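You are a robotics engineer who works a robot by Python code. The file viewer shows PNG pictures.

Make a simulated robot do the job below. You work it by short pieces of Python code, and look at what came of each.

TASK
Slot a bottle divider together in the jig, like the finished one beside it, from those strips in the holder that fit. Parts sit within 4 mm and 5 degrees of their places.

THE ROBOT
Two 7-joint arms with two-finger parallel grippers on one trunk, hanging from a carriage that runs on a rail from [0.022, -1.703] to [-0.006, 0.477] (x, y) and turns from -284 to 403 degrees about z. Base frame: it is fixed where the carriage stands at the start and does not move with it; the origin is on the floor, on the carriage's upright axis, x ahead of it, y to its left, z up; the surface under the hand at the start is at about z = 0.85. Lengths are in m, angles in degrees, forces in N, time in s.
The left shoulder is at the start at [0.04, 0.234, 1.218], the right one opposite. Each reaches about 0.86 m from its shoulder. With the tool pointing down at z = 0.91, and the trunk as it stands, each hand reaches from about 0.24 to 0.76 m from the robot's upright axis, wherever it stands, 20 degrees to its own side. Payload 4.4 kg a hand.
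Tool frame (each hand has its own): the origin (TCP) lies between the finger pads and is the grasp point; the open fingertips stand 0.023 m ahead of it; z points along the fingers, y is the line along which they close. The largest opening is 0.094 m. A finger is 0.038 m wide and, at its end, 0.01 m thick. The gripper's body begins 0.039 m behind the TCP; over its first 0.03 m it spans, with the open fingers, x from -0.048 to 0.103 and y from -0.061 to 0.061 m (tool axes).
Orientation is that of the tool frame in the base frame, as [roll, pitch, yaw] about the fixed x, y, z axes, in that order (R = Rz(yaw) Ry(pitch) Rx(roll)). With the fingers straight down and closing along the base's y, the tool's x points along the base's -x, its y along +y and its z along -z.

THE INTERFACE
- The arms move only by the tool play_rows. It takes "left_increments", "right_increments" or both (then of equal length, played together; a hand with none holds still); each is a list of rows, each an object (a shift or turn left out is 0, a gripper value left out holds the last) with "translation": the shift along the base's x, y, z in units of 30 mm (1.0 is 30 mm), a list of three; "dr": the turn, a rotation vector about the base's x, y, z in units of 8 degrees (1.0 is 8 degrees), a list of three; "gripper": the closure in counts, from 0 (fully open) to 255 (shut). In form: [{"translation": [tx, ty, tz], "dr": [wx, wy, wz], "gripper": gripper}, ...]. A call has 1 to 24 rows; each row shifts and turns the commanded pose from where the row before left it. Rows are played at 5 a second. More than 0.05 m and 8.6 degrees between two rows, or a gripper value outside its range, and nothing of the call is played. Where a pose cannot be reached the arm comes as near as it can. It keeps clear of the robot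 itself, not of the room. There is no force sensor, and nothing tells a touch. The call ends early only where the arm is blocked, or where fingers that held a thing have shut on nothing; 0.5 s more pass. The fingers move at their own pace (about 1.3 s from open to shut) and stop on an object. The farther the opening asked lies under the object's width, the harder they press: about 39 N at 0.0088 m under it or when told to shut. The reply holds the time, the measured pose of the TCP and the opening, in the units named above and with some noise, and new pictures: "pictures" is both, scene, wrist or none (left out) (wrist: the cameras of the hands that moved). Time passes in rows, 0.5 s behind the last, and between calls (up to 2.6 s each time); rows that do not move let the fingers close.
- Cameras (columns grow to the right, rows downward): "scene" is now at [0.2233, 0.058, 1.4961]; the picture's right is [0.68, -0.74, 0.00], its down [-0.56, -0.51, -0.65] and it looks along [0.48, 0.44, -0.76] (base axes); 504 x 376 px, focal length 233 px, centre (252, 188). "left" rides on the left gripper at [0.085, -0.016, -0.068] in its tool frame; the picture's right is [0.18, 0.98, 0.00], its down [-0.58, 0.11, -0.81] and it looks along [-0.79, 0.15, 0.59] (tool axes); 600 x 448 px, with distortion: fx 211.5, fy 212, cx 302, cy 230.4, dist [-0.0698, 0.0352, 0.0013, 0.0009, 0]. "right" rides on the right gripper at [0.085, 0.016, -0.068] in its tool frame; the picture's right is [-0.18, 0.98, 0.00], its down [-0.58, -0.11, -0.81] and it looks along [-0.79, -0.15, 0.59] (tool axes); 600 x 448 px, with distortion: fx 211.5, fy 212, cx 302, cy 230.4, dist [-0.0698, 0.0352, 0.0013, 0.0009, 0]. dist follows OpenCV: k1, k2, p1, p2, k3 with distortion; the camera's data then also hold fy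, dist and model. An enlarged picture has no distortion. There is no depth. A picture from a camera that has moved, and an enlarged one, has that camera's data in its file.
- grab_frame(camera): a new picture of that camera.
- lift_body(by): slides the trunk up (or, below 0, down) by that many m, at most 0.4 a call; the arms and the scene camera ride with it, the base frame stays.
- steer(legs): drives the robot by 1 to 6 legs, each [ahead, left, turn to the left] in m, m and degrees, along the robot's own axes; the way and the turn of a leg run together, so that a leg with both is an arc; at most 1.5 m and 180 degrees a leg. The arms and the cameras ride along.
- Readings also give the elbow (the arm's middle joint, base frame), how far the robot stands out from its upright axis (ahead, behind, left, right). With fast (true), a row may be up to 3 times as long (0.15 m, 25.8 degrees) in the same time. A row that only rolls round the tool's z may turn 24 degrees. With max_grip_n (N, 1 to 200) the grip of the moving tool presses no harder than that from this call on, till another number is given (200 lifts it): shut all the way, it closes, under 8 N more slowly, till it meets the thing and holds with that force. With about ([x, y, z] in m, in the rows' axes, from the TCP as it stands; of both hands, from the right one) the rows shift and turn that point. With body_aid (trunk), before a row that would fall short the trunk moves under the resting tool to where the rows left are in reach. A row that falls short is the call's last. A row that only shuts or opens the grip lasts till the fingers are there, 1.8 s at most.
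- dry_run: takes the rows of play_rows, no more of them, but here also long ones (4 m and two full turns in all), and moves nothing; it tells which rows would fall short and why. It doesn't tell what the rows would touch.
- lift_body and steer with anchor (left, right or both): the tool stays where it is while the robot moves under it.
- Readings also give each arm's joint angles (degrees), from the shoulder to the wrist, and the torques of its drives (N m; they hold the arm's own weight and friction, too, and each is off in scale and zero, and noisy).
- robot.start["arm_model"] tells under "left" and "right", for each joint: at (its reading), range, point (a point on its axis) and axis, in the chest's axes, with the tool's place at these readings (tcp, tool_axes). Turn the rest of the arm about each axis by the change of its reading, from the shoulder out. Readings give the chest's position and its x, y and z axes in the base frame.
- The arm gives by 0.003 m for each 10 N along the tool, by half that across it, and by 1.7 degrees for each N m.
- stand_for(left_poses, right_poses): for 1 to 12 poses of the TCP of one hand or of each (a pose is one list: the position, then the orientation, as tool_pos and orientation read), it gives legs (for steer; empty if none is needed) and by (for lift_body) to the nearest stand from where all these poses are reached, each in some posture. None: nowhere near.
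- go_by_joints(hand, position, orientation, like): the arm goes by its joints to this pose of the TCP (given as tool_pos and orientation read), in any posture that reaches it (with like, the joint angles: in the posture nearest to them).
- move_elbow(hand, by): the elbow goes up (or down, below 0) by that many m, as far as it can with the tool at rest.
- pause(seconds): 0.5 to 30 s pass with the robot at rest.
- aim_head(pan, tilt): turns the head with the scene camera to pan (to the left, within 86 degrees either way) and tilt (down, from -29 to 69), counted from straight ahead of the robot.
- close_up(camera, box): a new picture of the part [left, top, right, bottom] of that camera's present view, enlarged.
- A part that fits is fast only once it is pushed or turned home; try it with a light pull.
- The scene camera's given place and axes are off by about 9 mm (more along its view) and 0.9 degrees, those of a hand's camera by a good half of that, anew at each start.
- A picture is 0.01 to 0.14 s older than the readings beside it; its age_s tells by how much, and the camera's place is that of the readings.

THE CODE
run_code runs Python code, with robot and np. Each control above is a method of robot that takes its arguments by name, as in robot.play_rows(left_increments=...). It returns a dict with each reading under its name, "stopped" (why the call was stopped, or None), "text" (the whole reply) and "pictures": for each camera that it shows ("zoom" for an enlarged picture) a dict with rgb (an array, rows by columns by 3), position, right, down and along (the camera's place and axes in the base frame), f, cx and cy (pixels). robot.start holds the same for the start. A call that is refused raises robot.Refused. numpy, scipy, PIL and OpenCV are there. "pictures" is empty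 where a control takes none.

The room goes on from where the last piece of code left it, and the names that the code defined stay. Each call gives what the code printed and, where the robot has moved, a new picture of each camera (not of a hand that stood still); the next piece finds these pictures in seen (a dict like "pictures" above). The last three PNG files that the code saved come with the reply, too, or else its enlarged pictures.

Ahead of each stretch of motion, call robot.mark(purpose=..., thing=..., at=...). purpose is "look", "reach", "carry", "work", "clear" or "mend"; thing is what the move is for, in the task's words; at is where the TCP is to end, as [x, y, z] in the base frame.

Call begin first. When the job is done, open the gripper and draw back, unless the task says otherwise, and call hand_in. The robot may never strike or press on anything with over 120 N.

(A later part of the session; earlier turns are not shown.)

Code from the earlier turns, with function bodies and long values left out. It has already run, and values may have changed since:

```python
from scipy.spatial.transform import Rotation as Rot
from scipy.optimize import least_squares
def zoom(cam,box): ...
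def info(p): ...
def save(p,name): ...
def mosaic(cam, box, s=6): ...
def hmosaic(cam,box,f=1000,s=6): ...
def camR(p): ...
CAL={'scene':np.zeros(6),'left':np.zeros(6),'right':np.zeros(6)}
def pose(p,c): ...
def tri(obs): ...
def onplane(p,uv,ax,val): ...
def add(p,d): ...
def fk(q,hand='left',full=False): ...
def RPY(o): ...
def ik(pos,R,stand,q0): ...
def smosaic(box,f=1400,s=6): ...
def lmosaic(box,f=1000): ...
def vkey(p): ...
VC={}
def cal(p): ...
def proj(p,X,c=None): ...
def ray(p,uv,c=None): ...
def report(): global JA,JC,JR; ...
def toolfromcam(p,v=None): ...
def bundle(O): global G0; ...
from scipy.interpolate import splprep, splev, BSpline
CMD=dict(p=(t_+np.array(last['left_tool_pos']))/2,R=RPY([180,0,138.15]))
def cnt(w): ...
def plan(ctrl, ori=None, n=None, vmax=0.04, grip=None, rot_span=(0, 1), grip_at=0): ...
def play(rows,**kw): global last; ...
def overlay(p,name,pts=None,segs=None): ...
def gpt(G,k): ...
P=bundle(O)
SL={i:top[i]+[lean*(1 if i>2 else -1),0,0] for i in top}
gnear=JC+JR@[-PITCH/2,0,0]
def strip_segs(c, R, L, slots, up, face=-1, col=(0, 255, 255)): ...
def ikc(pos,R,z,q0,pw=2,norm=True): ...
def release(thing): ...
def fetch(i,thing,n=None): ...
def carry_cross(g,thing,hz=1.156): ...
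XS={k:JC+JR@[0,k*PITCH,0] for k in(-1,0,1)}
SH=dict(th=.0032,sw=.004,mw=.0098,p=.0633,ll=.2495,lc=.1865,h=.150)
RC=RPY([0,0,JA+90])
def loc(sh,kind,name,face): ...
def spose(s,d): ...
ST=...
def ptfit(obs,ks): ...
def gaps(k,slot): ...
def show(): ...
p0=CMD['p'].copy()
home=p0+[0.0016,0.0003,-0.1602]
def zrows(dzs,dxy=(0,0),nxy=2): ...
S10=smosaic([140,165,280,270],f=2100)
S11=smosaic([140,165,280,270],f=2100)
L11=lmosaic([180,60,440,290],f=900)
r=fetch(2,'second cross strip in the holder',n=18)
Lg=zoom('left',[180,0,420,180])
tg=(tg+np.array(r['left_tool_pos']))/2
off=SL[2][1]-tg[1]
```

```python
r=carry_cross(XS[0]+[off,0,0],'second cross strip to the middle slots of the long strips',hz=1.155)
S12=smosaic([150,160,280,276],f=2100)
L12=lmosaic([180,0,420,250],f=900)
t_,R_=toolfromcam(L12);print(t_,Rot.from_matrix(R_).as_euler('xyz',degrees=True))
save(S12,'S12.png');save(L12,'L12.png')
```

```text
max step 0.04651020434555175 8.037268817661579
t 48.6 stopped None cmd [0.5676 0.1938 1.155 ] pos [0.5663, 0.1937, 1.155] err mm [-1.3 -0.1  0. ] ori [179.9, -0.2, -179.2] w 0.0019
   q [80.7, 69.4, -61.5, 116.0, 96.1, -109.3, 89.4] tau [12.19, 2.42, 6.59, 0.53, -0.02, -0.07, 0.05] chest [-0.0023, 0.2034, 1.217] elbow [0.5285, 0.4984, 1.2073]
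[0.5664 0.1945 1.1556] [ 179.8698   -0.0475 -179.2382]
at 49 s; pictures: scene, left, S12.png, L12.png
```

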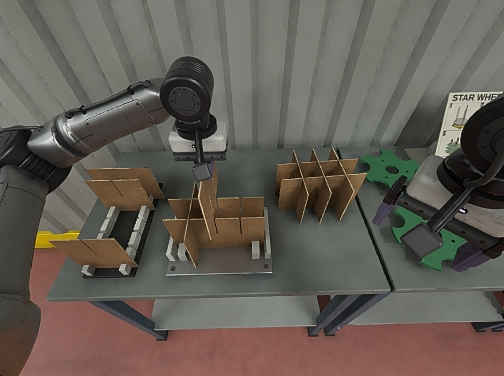

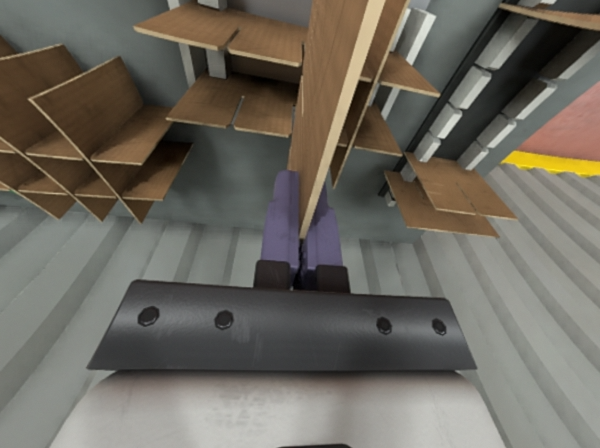

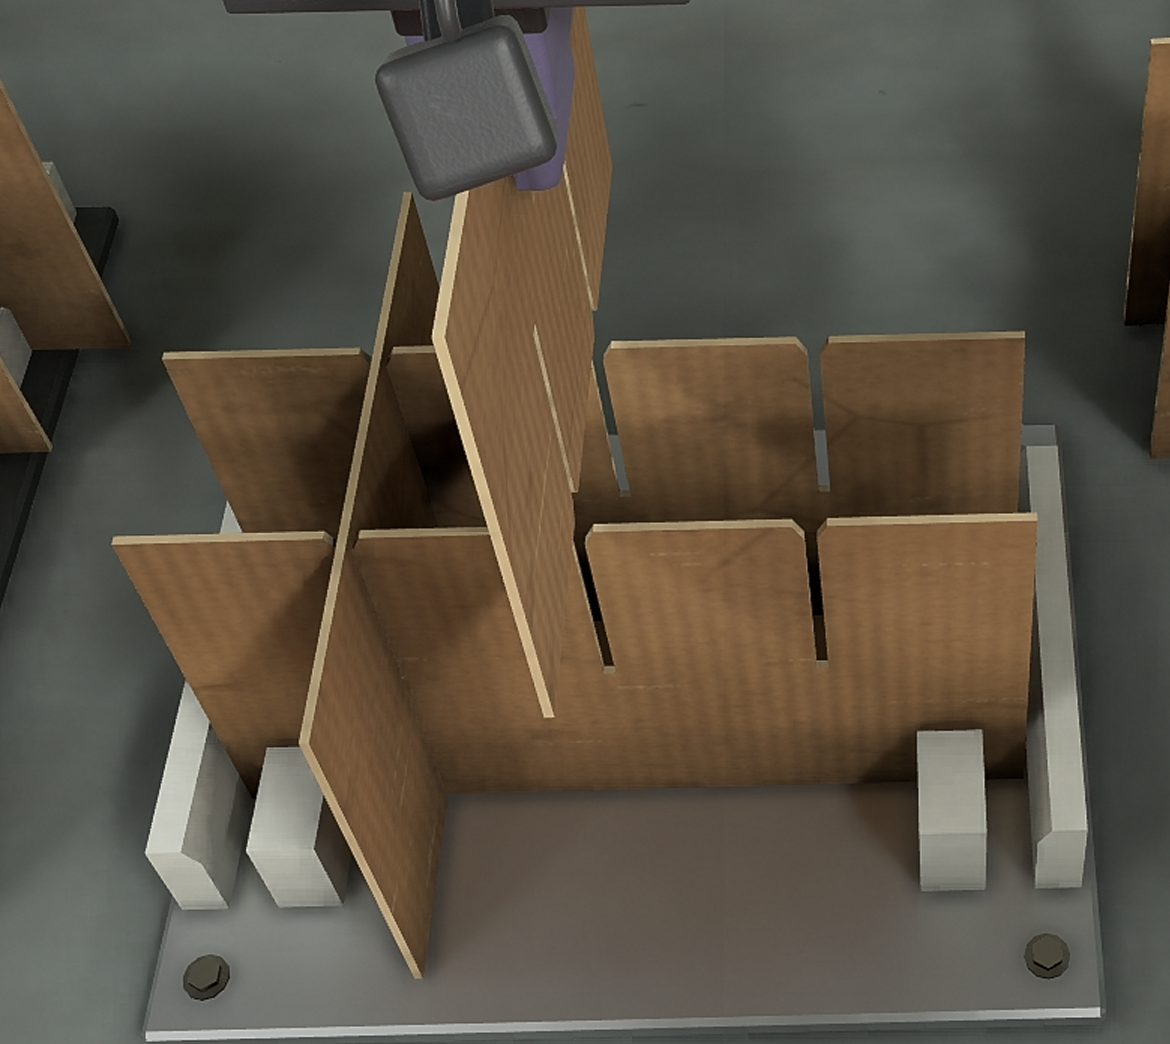

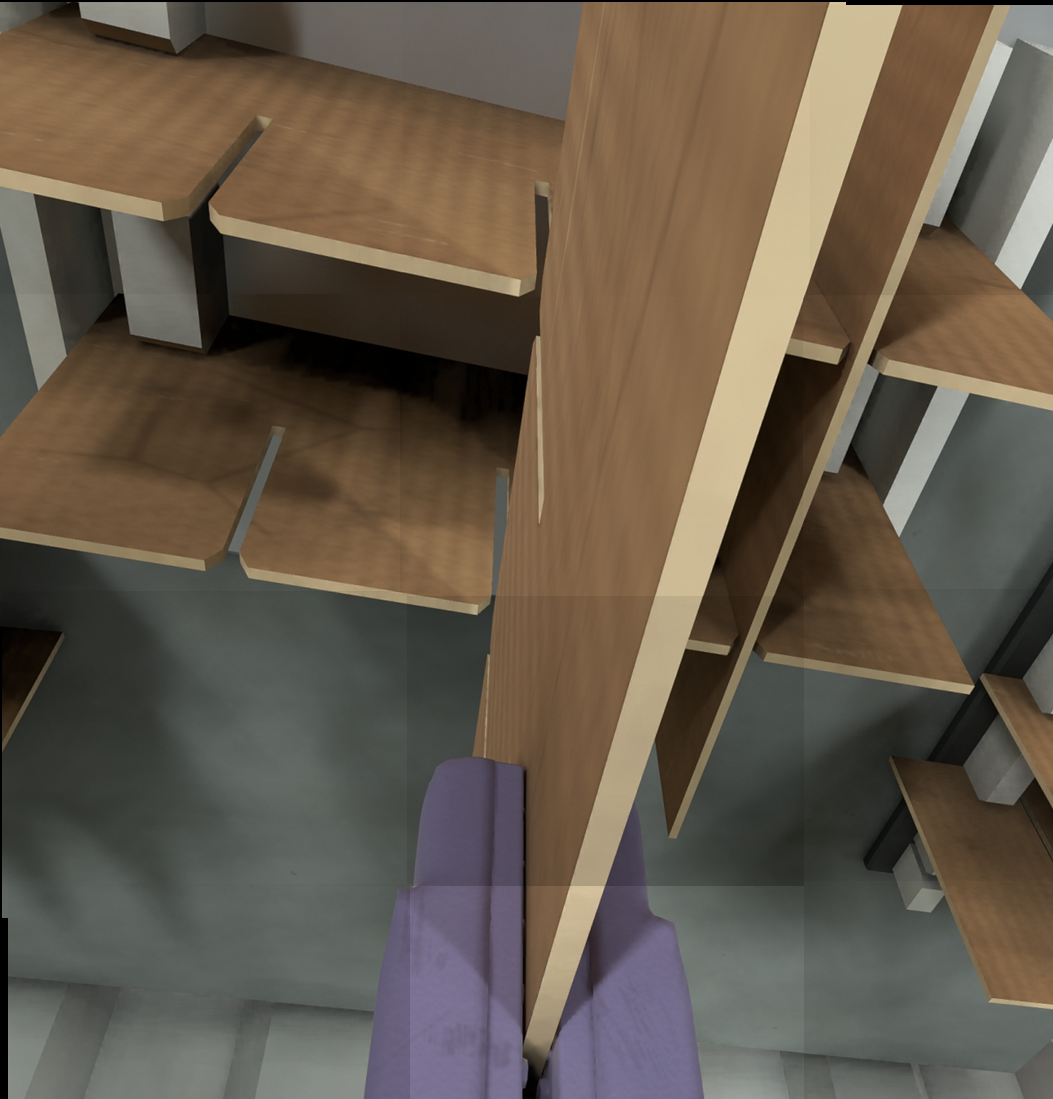

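```python
ST['a']=dict(kind='c',c=np.array([XS[1][0],XS[1][1],1.0107]),R=RC)
ST['n']=dict(kind='l',c=np.array([gnear[0],gnear[1],1.0107]),R=JR)
ST['b']=dict(kind='c',c=t_+[.0007,0,.0155],R=RC)
obs=[(S12,'b',('T',1),-1,(445,338)),(S12,'b',('T',1),1,(432,338)),(S12,'b',('B',1),-1,(554,716)),(S12,'b',('B',1),1,(543,717)),(S12,'b',('B',-1),-1,(612,172)),(S12,'b',('e',.5,-1),-1,(536,326)),(S12,'b',('m',.5,-1),-1,(578,491)),(S12,'b',('m',-.5,-1),-1,(598,309)),
(L12,'b',('m',.5,-1),-1,(535,337)),(L12,'b',('e',.5,-1),-1,(539,523)),(L12,'b',('m',-.5,-1),-1,(486,655)),
(L12,'n',('m',0,-1),-1,(521,279)),(L12,'n',('m',0,-1),1,(518,296)),(L12,'n',('m',-1,-1),-1,(163,203)),(L12,'n',('m',-1,-1),1,(164,221)),(L12,'n',('m',-1,1),-1,(220,215)),(L12,'n',('m',-1,1),1,(221,233)),(L12,'n',('m',1,-1),-1,(843,349)),(L12,'n',('m',1,-1),1,(837,364)),(L12,'n',('m',1,1),-1,(888,360)),
(L12,'f',('m',0,-1),-1,(477,605)),(L12,'f',('m',0,-1),1,(476,614)),(L12,'f',('m',-1,-1),-1,(205,560)),(L12,'f',('m',-1,-1),1,(205,571)),(L12,'f',('m',-1,1),-1,(248,568)),(L12,'f',('T',1),-1,(974,686)),(L12,'f',('T',1),1,(970,694)),
(S12,'n',('T',1),-1,(112,545)),(S12,'n',('T',-1),-1,(1037,521)),(S12,'n',('m',1,-1),-1,(359,539)),(S12,'n',('m',1,1),-1,(322,540)),(S12,'n',('m',0,-1),-1,(593,533)),(S12,'n',('m',-1,1),-1,(791,527)),(S12,'n',('m',-1,-1),-1,(827,526)),
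(S12,'f',('T',-1),-1,(1025,338)),(S12,'f',('T',1),-1,(163,359)),(S12,'f',('m',0,-1),-1,(611,348)),(S12,'f',('m',-1,1),-1,(796,344)),(S12,'f',('m',-1,-1),-1,(829,343)),
(S12,'a',('T',1),-1,(310,744)),(S12,'a',('T',1),1,(299,744)),(S12,'a',('B',1),-1,(424,977)),(S12,'a',('T',-1),-1,(412,193)),(L12,'a',('T',-1),-1,(669,837)),(L12,'a',('T',-1),1,(678,838))]
ptfit(obs,['n','f','a','b']);show();gaps('b',0)
```

```text
rms 0.7945316637841175 {'th': np.float64(2.49), 'sw': np.float64(3.86), 'mw': np.float64(9.71), 'p': np.float64(63.13), 'll': np.float64(249.54), 'lc': np.float64(186.74), 'h': np.float64(149.54)}
n top centre in jig frame mm [-32.2   1.   -0.1] tilt deg [ 0.02 -0.    0.12]
f top centre in jig frame mm [31.   0.8  0. ] tilt deg [0.2  0.01 0.16]
a top centre in jig frame mm [-1.2 63.6  0.7] tilt deg [-0.06 -0.18 -0.01]
b top centre in jig frame mm [ -1.1   0.  160.8] tilt deg [ 0.16  0.1  -0.2 ]
n m long [0.5361 0.1945 1.0104] cross [0.5354 0.194  1.0218] need mm [  0.7   0.5 -11.4]
n e long [0.5361 0.1945 0.9357] cross [0.5355 0.1938 1.0966] need mm [   0.6    0.7 -160.9]
f m long [0.5993 0.1951 1.0105] cross [0.5985 0.1946 1.0217] need mm [  0.8   0.5 -11.2]
f e long [0.5993 0.1953 0.9358] cross [0.5987 0.1943 1.0965] need mm [   0.6    1.  -160.7]
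at 49 s; pictures: none, as the robot has not moved
```

```python
dz=[4,12,22,23,16,10,9,13,17,17,12,5.5,2];print(sum(dz))
robot.mark(purpose='carry',thing='second cross strip home into the middle slots',at=(CMD['p']+[.0006,.0001,-sum(dz)/1000]).tolist())
r=play(zrows(dz,(0.0006,0.0001)))
S13=smosaic([150,160,280,276],f=1900);save(S13,'S13.png')
L13=zoom('left',[200,110,420,290]);L13['cam']='left';save(L13,'L13.png');print(toolfromcam(L13)[0])
```

```text
162.5
t 51.5 stopped None cmd [0.5682 0.1939 0.9925] pos [0.5674, 0.1936, 0.9947] err mm [-0.8 -0.3  2.2] ori [180.0, 0.2, -179.4] w 0.0019
   q [63.1, 71.3, -68.5, 117.5, 80.5, -90.2, 87.1] tau [9.58, 5.86, 5.65, 1.41, -0.24, 0.01, 0.01] chest [-0.0021, 0.2033, 1.2172] elbow [0.5142, 0.5189, 1.1596]
[0.567  0.1946 0.9964]
at 51 s; pictures: scene, left, S13.png, L13.png
```

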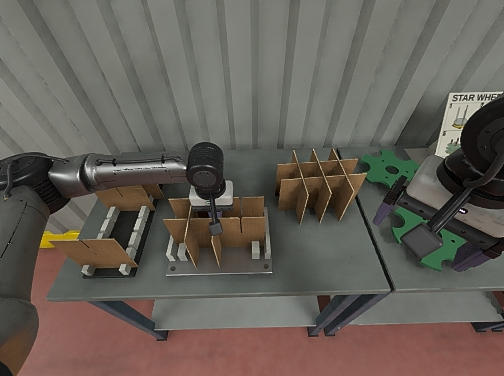

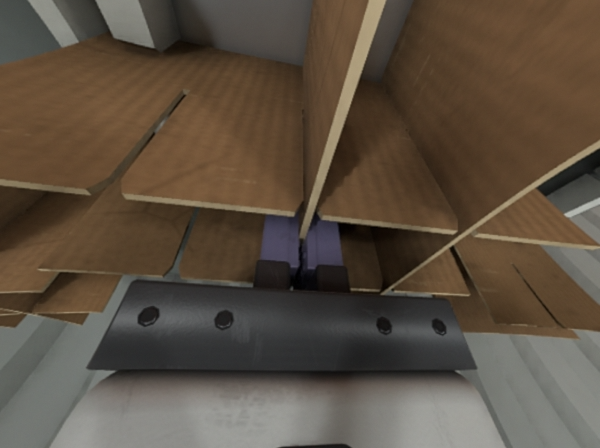

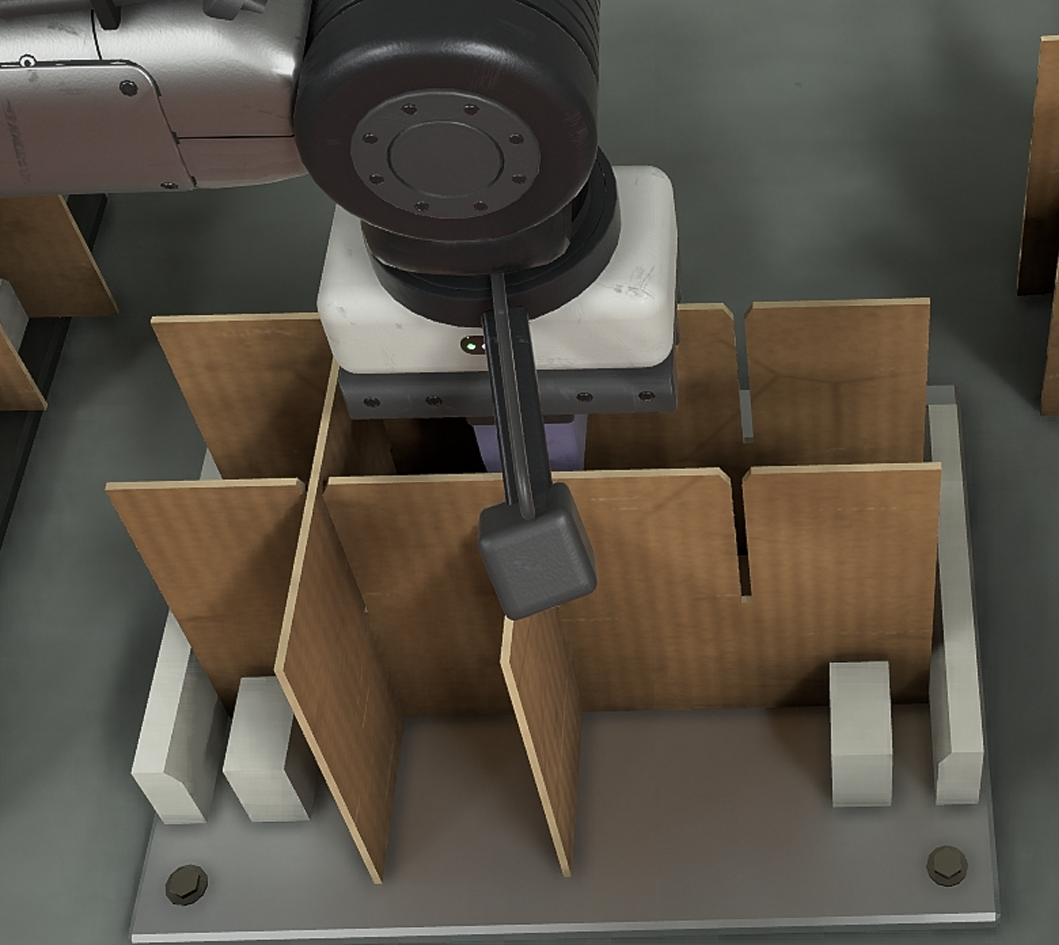

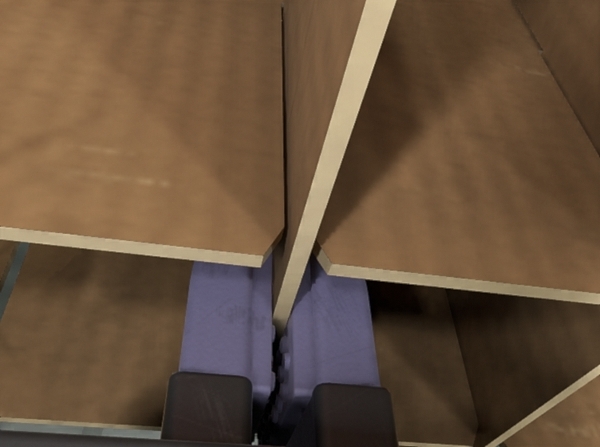

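```python
release('second cross strip in the jig')
r=fetch(6,'third cross strip in the holder',n=18)
assert not r['stopped'] and 0.0008<r['left_gripper_width']<0.004 and np.linalg.norm(np.array(r['left_tool_pos'])-CMD['p'])<0.005
Lg=zoom('left',[180,0,420,180]);Lg['cam']='left';tg,Rg=toolfromcam(Lg);tg=(tg+np.array(r['left_tool_pos']))/2
off=SL[6][1]-tg[1];print('grasp',tg,'offset along strip',off)
def carry_cross(g,thing,hz=1.156,n=21):
    p0=CMD['p'].copy()
    robot.mark(purpose='carry',thing=thing,at=[g[0],g[1],0.9956])
    C=np.array([p0,p0+[0,0,0.12],[p0[0],p0[1]-0.01,1.20],[g[0],g[1],1.20],[g[0],g[1],hz]])
    kn=np.r_[0,0,np.linspace(0,1,len(C)-1),1,1];X=BSpline(kn,C,2)(np.linspace(0,1,1500))
    s=np.r_[0,np.cumsum(np.linalg.norm(np.diff(X,axis=0),axis=1))]
    s0=s[np.argmax(X[:,2]>1.165)];u=np.clip((s-s0)/(s[-1]-0.008-s0),0,1);a=0.5*u+0.5*(3*u*u-2*u**3)
    w=Rot.from_matrix(RPY([180,0,180+JA])@CMD['R'].T).as_rotvec(degrees=True)
    cost=np.r_[0,np.cumsum(np.hypot(np.diff(s)/0.046,np.diff(a)*np.linalg.norm(w)/9))]
    for n in range(n,25):
        uu=(np.arange(n)+.5)/n;v=np.minimum(1,np.minimum(uu,1-uu)/0.17);f=np.r_[0,np.cumsum(v)]/v.sum()*cost[-1]
        pts=np.c_[[np.interp(f,cost,X[:,i]) for i in range(3)]].T;aa=np.interp(f,cost,a)
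        if np.linalg.norm(np.diff(pts,axis=0),axis=1).max()<0.046 and np.diff(aa).max()*np.linalg.norm(w)<8.3: break
    rows=[{'translation':((pts[i+1]-pts[i])/0.03).tolist(),'dr':(w*(aa[i+1]-aa[i])/8).tolist()} for i in range(n)]
    return play(rows)
r=carry_cross(XS[-1]+[off+0.0005,0,0],'third cross strip to the right slots of the long strips',hz=1.155)
S14=smosaic([150,160,280,276],f=2100)
L14=lmosaic([180,0,420,250],f=900)
t_,R_=toolfromcam(L14);print(t_,Rot.from_matrix(R_).as_euler('xyz',degrees=True))
save(S14,'S14.png');save(L14,'L14.png')
```

```text
t 53.4 stopped None cmd [0.5682 0.1939 1.055 ] pos [0.5653, 0.1945, 1.0546] err mm [-2.9  0.6 -0.4] ori [180.0, 0.2, -179.4] w 0.0276
   q [69.8, 72.0, -66.4, 118.9, 86.5, -96.7, 88.0] tau [12.31, 3.98, 6.96, 0.91, 0.06, -0.13, 0.02] chest [-0.0025, 0.2034, 1.2181] elbow [0.5192, 0.517, 1.1804]
18 1.036862253496971
t 58.0 stopped None cmd [0.7202 0.4962 0.9955] pos [0.7215, 0.496, 0.9939] err mm [ 1.3 -0.2 -1.6] ori [-179.8, -0.2, 90.7] w 0.0015
   q [58.0, 95.6, -72.0, 84.6, 94.3, -76.8, -58.4] tau [5.99, 10.03, 6.87, -0.69, -0.07, -0.04, 0.02] chest [-0.0026, 0.2034, 1.2181] elbow [0.4333, 0.633, 1.2285]
grasp [0.721  0.4958 0.9942] offset along strip 0.00033259993998513426
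t 62.7 stopped None cmd [0.57   0.1305 1.155 ] pos [0.5693, 0.1299, 1.1536] err mm [-0.7 -0.6 -1.4] ori [-179.9, -0.2, -179.1] w 0.0015
   q [90.8, 61.0, -74.6, 109.7, 96.2, -104.9, 92.4] tau [13.91, 0.07, 6.69, 0.29, -0.04, 0.07, 0.05] chest [-0.0025, 0.2034, 1.2177] elbow [0.5457, 0.4451, 1.228]
[0.568  0.13   1.1546] [-179.9419   -0.2905 -179.0081]
at 63 s; pictures: scene, left, S14.png, L14.png
```

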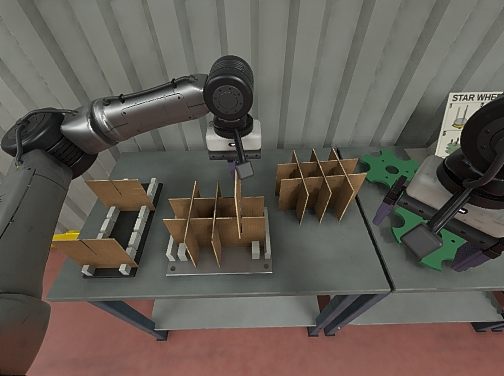

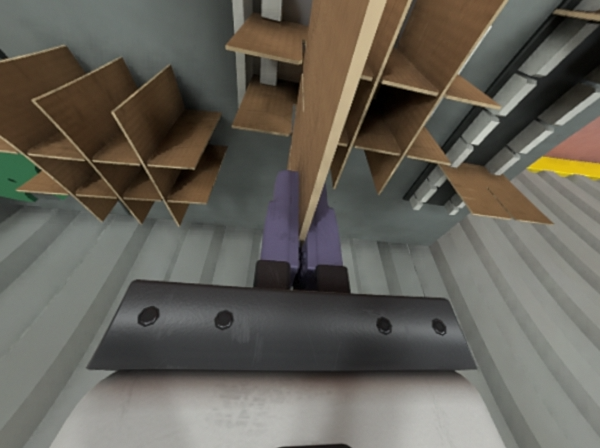

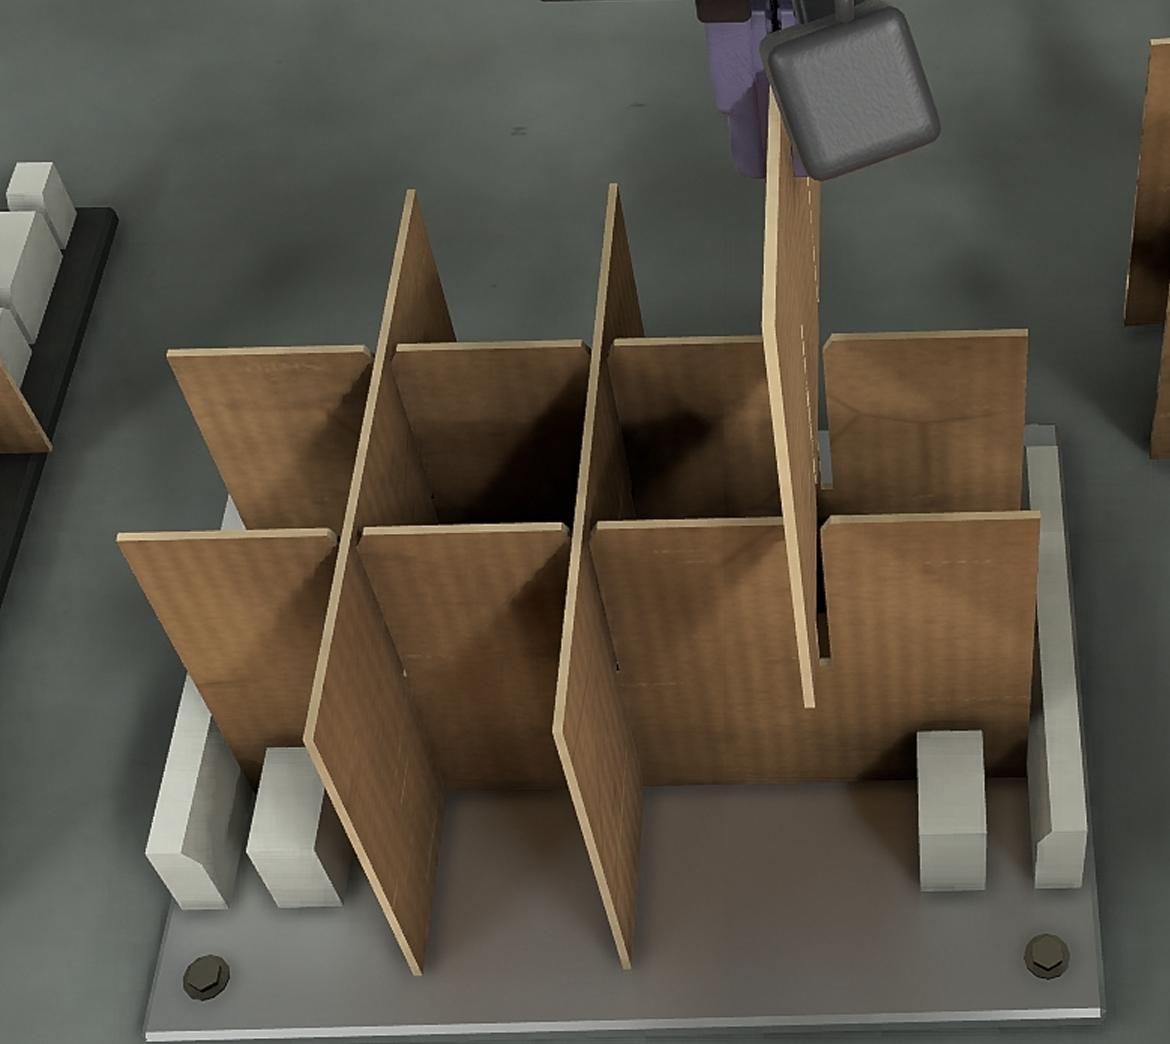

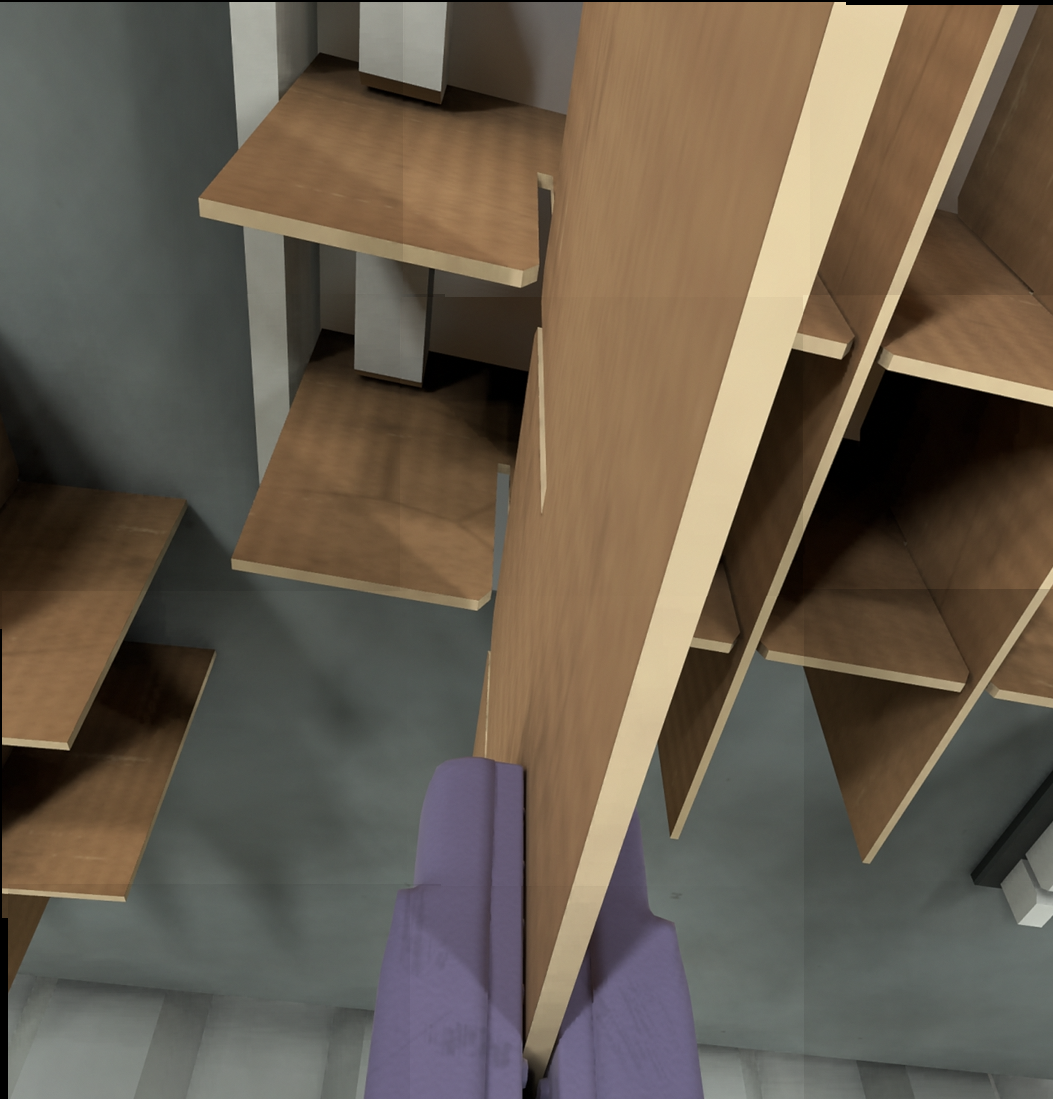

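```python
ST['b']=dict(kind='c',c=np.array([XS[0][0],XS[0][1],1.0107]),R=RC)
ST['c']=dict(kind='c',c=t_+[0,0,.0158],R=RC)
obs=[(S14,'c',('T',1),-1,(775,328)),(S14,'c',('T',1),1,(762,328)),(S14,'c',('B',1),-1,(815,707)),(S14,'c',('B',1),1,(804,708)),
(L14,'c',('m',.5,-1),-1,(537,328)),(L14,'c',('e',.5,-1),-1,(542,513)),(L14,'c',('m',-.5,-1),-1,(487,652)),
(L14,'n',('m',-1,-1),-1,(523,270)),(L14,'n',('m',-1,-1),1,(521,287)),(L14,'n',('T',-1),-1,(199,197)),(L14,'n',('T',-1),1,(200,217)),(L14,'n',('m',0,-1),-1,(847,344)),(L14,'n',('m',0,-1),1,(841,359)),(L14,'n',('m',0,1),-1,(893,355)),
(L14,'f',('m',-1,-1),-1,(478,601)),(L14,'f',('m',-1,-1),1,(477,610)),(L14,'f',('T',-1),-1,(232,558)),(L14,'f',('T',-1),1,(232,569)),(L14,'f',('m',1,-1),-1,(964,683)),
(S14,'n',('T',1),-1,(117,542)),(S14,'n',('T',-1),-1,(1040,518)),(S14,'n',('m',1,-1),-1,(364,536)),(S14,'n',('m',1,1),-1,(326,537)),(S14,'n',('m',0,-1),-1,(597,530)),(S14,'n',('m',-1,-1),-1,(830,523)),
(S14,'f',('T',-1),-1,(1028,335)),(S14,'f',('T',1),-1,(167,357)),(S14,'f',('m',0,-1),-1,(614,346)),(S14,'f',('m',-1,-1),-1,(832,340)),
(S14,'a',('T',1),-1,(314,740)),(S14,'a',('T',1),1,(303,740)),(S14,'a',('B',1),-1,(424,974)),(S14,'a',('T',-1),-1,(415,190)),(L14,'a',('T',-1),-1,(863,862)),(L14,'a',('T',-1),1,(871,863)),
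(S14,'b',('T',1),-1,(563,733)),(S14,'b',('T',1),1,(552,733)),(S14,'b',('B',1),-1,(632,968)),(S14,'b',('T',-1),-1,(618,184)),(L14,'b',('T',-1),-1,(670,838)),(L14,'b',('T',-1),1,(679,839))]
ptfit(obs,['n','f','a','b','c']);show();gaps('c',-1)
```

```text
rms 0.5380499609108506 {'th': np.float64(2.57), 'sw': np.float64(4.93), 'mw': np.float64(9.66), 'p': np.float64(63.12), 'll': np.float64(249.34), 'lc': np.float64(186.99), 'h': np.float64(149.1)}
n top centre in jig frame mm [-32.5  -0.2  -0.2] tilt deg [-0.1 -0.   0. ]
f top centre in jig frame mm [30.7 -0.3 -0.3] tilt deg [0.04 0.01 0.04]
a top centre in jig frame mm [-1.4 62.3  0.6] tilt deg [ 0.24  0.01 -0.02]
b top centre in jig frame mm [-1.2 -0.2  0.9] tilt deg [-0.04 -0.06 -0.09]
c top centre in jig frame mm [ -2.1 -63.7 161.4] tilt deg [-0.05  0.06 -0.01]
n m long [0.5366 0.1301 1.0104] cross [0.5353 0.1296 1.0229] need mm [  1.4   0.5 -12.5]
n e long [0.5366 0.1299 0.9358] cross [0.5354 0.1297 1.0974] need mm [   1.3    0.3 -161.6]
f m long [0.5999 0.1308 1.0101] cross [0.5984 0.1304 1.0228] need mm [  1.5   0.4 -12.7]
f e long [0.5999 0.1308 0.9356] cross [0.5985 0.1305 1.0974] need mm [   1.4    0.4 -161.8]
at 63 s; pictures: none, as the robot has not moved
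```

```python
dz=[4,12,22,23,16,10,9,13,17,17,12,5.5,2.5];print(sum(dz))
robot.mark(purpose='carry',thing='third cross strip home into the right slots',at=(CMD['p']+[.0015,.0003,-sum(dz)/1000]).tolist())
r=play(zrows(dz,(0.0015,0.0003)))
S15=smosaic([150,160,280,276],f=1900);save(S15,'S15.png')
L15=zoom('left',[200,110,420,290]);L15['cam']='left';save(L15,'L15.png');print(toolfromcam(L15)[0])
```

```text
163.0
t 65.6 stopped None cmd [0.5715 0.1308 0.992 ] pos [0.5697, 0.1316, 0.9943] err mm [-1.8  0.8  2.3] ori [-179.9, 0.0, -179.2] w 0.0015
   q [76.9, 62.5, -83.0, 111.3, 82.6, -87.7, 91.3] tau [12.03, 2.4, 5.62, 0.44, -0.42, 0.21, 0.11] chest [-0.0024, 0.2025, 1.2159] elbow [0.543, 0.4573, 1.1706]
[0.5701 0.1298 0.9944]
at 66 s; pictures: scene, left, S15.png, L15.png
```

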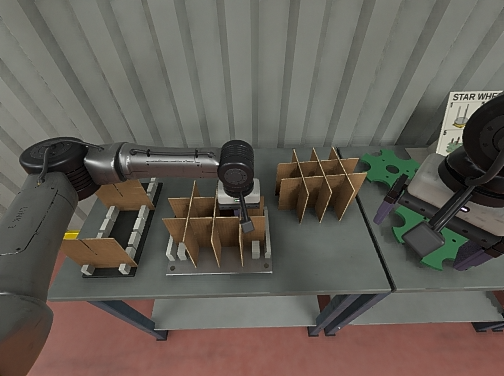

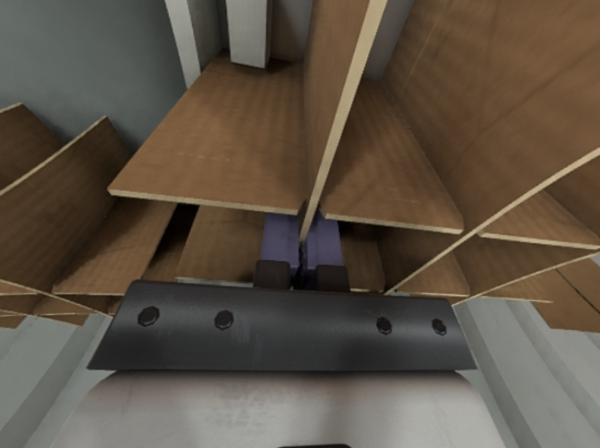

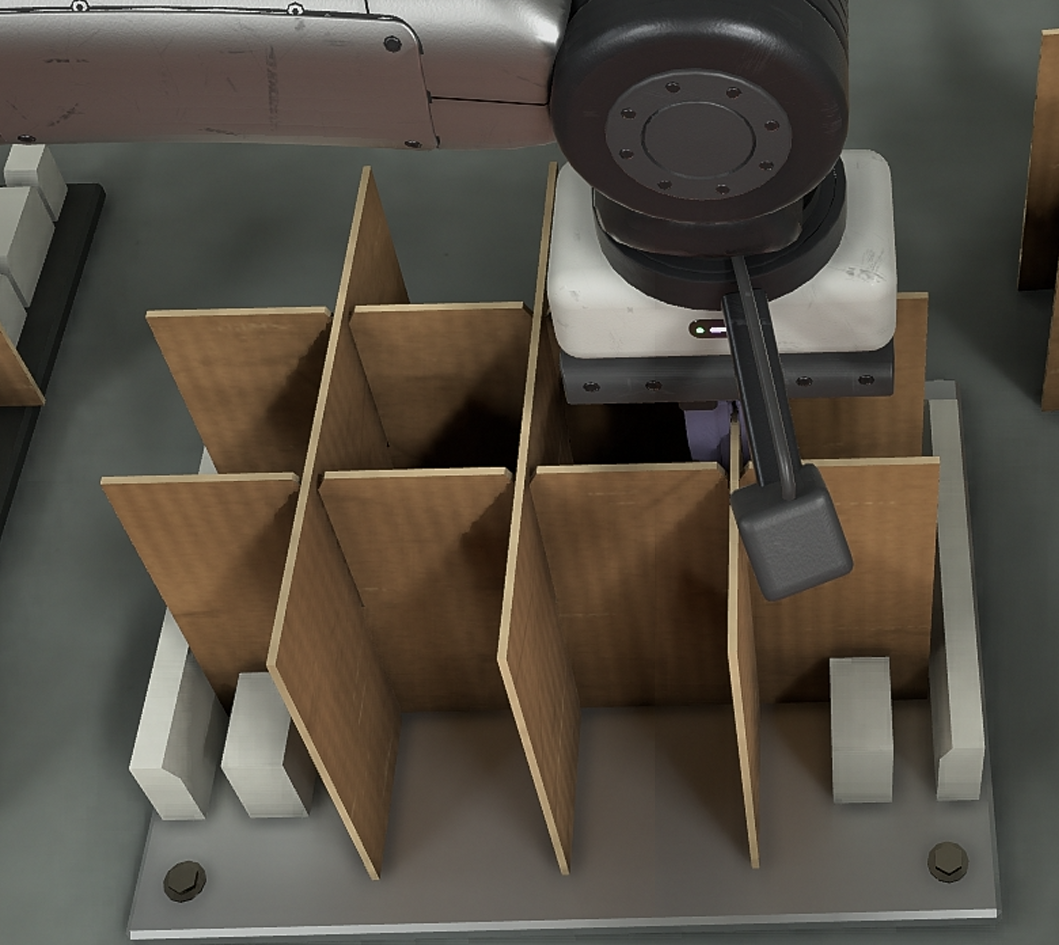

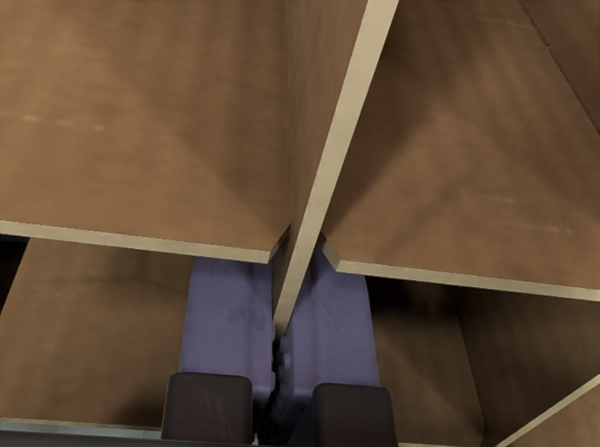

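```python
p0=CMD['p'].copy();end=[0.46,0.20,1.20]
robot.mark(purpose='clear',thing='finished divider in the jig',at=end)
rows,pts=plan([p0+[0,0,0.07],p0+[0,0,0.14],end],n=9,grip=0,grip_at=5)
print(pts)
r=play([{'gripper':cnt(0.028)}]+rows)
S16=smosaic([150,170,285,280],f=2100);save(S16,'S16.png')
L16=lmosaic([130,40,420,270],f=800);save(L16,'L16.png')
```

```text
[[0.5715 0.1308 0.992 ]
 [0.5715 0.1308 1.0011]
 [0.5715 0.1308 1.0282]
 [0.5715 0.1308 1.0689]
 [0.5686 0.1326 1.1091]
 [0.5452 0.1471 1.1388]
 [0.5169 0.1647 1.1621]
 [0.4871 0.1832 1.1829]
 [0.4668 0.1958 1.1958]
 [0.46   0.2    1.2   ]]
t 68.9 stopped None cmd [0.46 0.2  1.2 ] pos [0.4594, 0.202, 1.1978] err mm [-0.6  2.  -2.2] ori [179.9, -0.1, -179.3] w 0.0939
   q [96.3, 69.5, -68.4, 131.8, 111.0, -108.6, 108.8] tau [10.4, -1.17, 5.55, -1.98, 0.06, -0.14, 0.11] chest [-0.0029, 0.2025, 1.2168] elbow [0.5277, 0.4995, 1.2461]
at 69 s; pictures: scene, left, S16.png, L16.png
```

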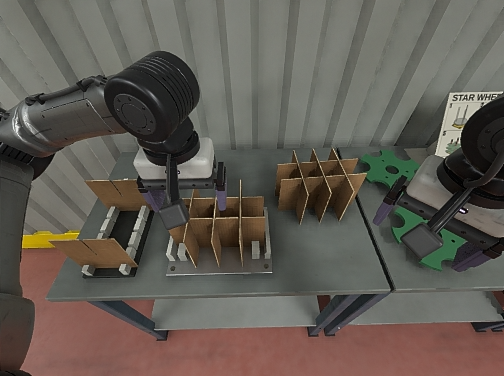

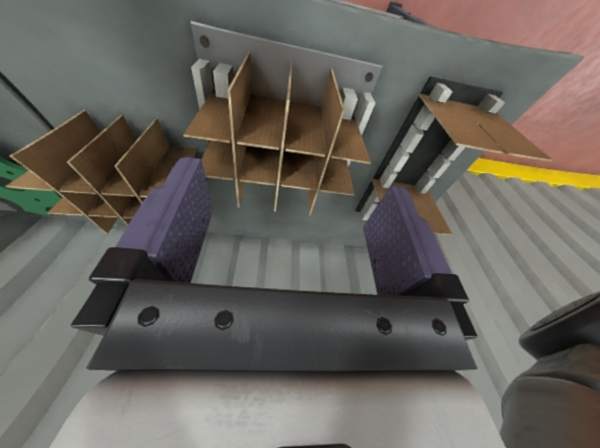

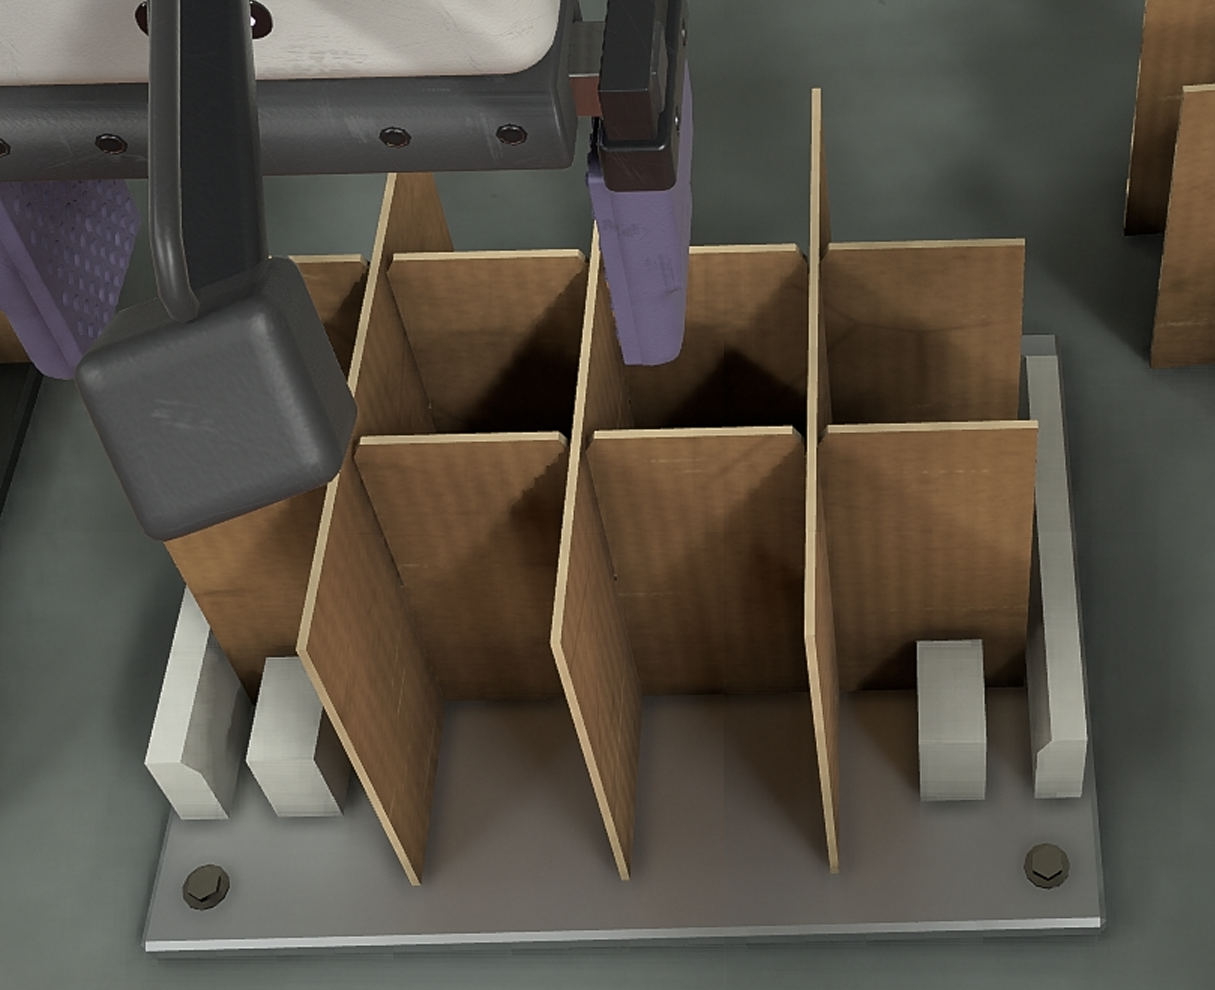

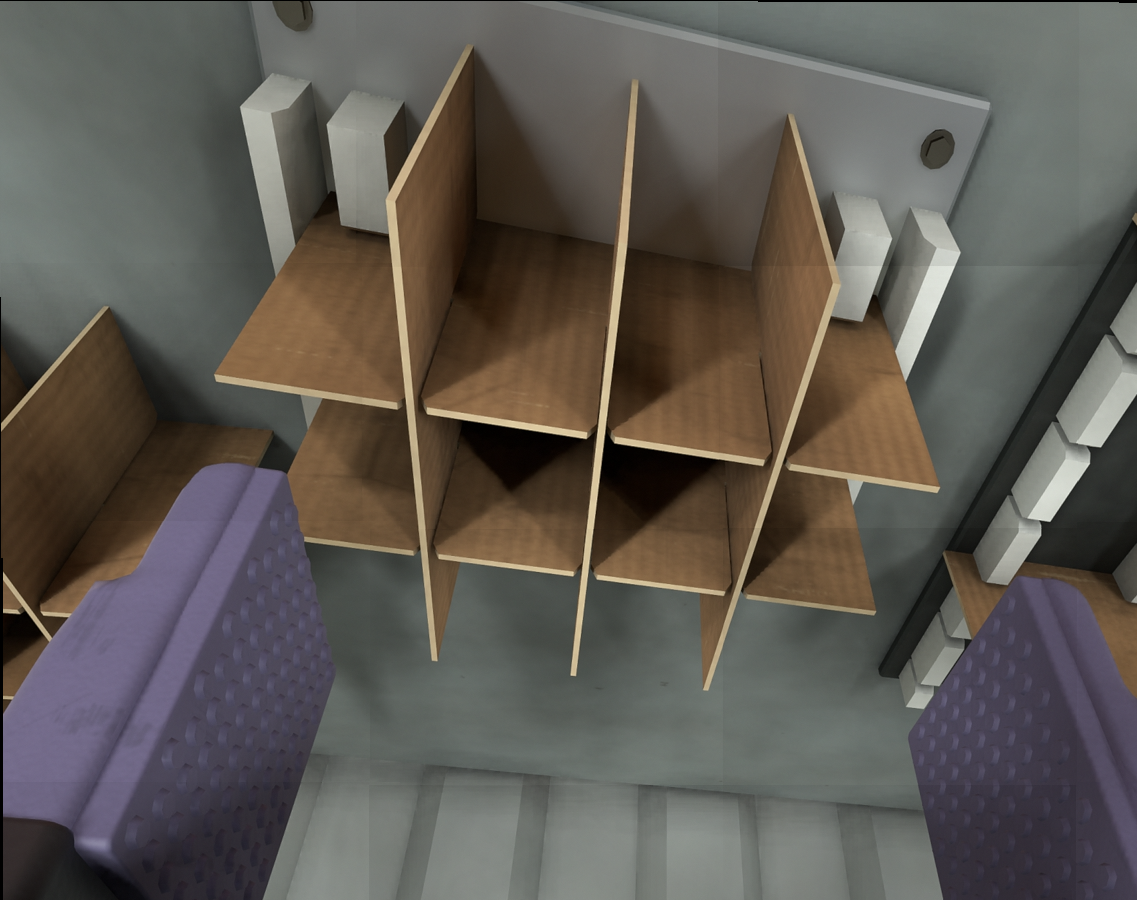

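```python
def tie(p,d):
    f=lambda v:np.r_[(proj(p,np.array([P[k] for k in d]),CAL[p['cam']]+v)-np.array(list(d.values()))-.5).ravel(),v/([.0006]*3+[.0012]*3)]
    VC[vkey(p)]=least_squares(f,np.zeros(6),x_scale=.001).x
tie(S16,dict(L1ni=(314,759),R1ni=(919,743),LEno=(145,763),REno=(1087,739),REfo=(1058,356),PfR=(1055,335)))
tie(L16,dict(R1no=(327,122),R1ni=(383,135),REno=(241,104),LEno=(960,253),L1no=(891,238),L1fo=(861,321),R1fo=(341,224)))
SH.update(h=.150,sw=.0036)
ST['c']=dict(kind='c',c=np.array([XS[-1][0],XS[-1][1],1.0107]),R=RC)
obs={'a':[(S16,('T',1),0,(302,651)),(S16,('B',1),0,(417,885)),(L16,('T',1),0,(835,286)),(L16,('B',1),0,(791,114)),(L16,('T',-1),0,(706,690))],
'b':[(S16,('T',1),0,(555,643)),(S16,('B',1),0,(626,879)),(L16,('B',1),0,(635,80)),(L16,('T',-1),0,(574,675))],
'c':[(S16,('T',1),0,(810,636)),(S16,('B',1),0,(835,873)),(S16,('T',-1),0,(816,89)),(L16,('T',1),0,(391,198)),(L16,('B',1),0,(471,45)),(L16,('T',-1),0,(434,660))],
'n':[(S16,('T',-1),-1,(1037,428)),(S16,('m',1,-1),-1,(360,446)),(L16,('T',-1),0,(215,378)),(L16,('T',1),0,(938,489))],
'f':[(S16,('T',-1),-1,(1025,246)),(S16,('m',1,-1),-1,(394,261)),(L16,('m',-1,-1),0,(413,551)),(L16,('T',1),0,(875,612))]}
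for k,ob in obs.items():
    def f(d):
        c,R=spose(ST[k],d);return np.r_[np.concatenate([proj(p,c+R@loc(SH,ST[k]['kind'],nm,fc))[0]-np.array(uv)-.5 for p,nm,fc,uv in ob]),d/([.005]*3+[.02]*3)]
    ST[k]['c'],ST[k]['R']=spose(ST[k],least_squares(f,np.zeros(6),x_scale=.001).x)
show()
S17=smosaic([40,135,385,290],f=900)
overlay(S17,'S17.png',{k:P[k] for k in('s1L','s1R','s5L','s5R')})
```

```text
n top centre in jig frame mm [-31.2   0.6  -0.4] tilt deg [-0.11 -0.13  0.07]
f top centre in jig frame mm [32.   0.3 -0.7] tilt deg [0.6  0.02 0.44]
a top centre in jig frame mm [ 0.5 64.3 -0.5] tilt deg [0.08 0.02 0.08]
b top centre in jig frame mm [0.  0.8 0.2] tilt deg [-0.05 -0.15  0.13]
c top centre in jig frame mm [  0.6 -63.1  -0.4] tilt deg [ 0.01 -0.18  0.08]
s1L [ 31. 407.]; s1R [286. 400.]; s5L [172. 177.]; s5R [378. 172.];
at 69 s; pictures: S17.png
```

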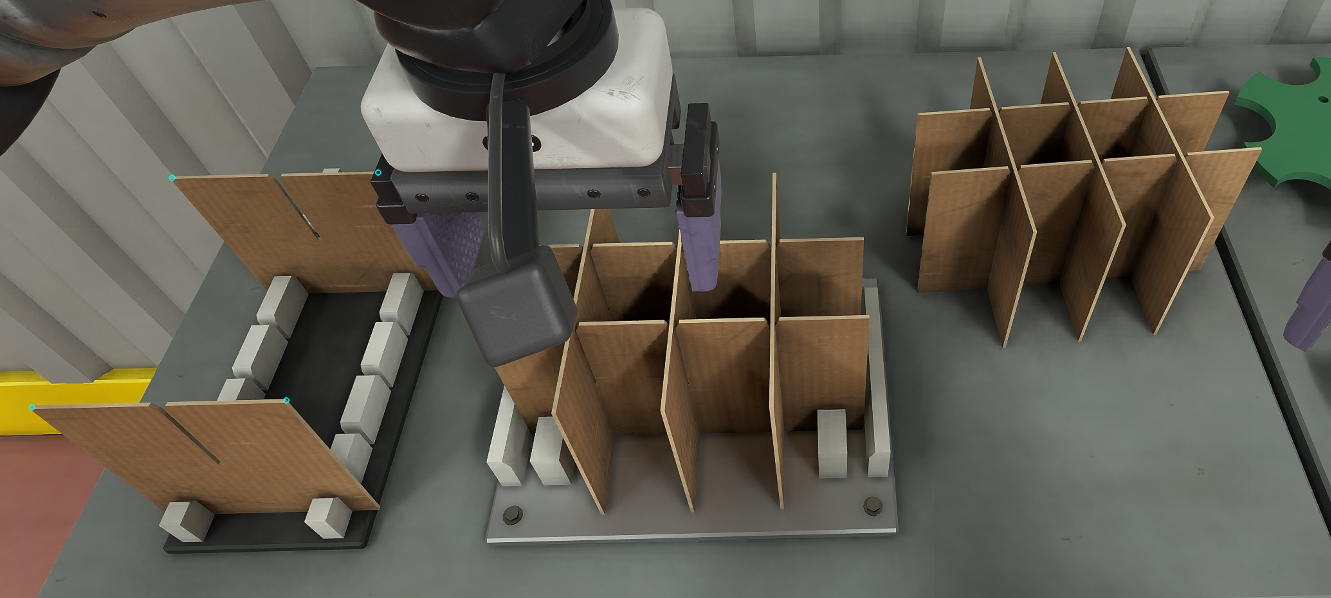

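Request:
hand_in()

```text
Handed in.
```

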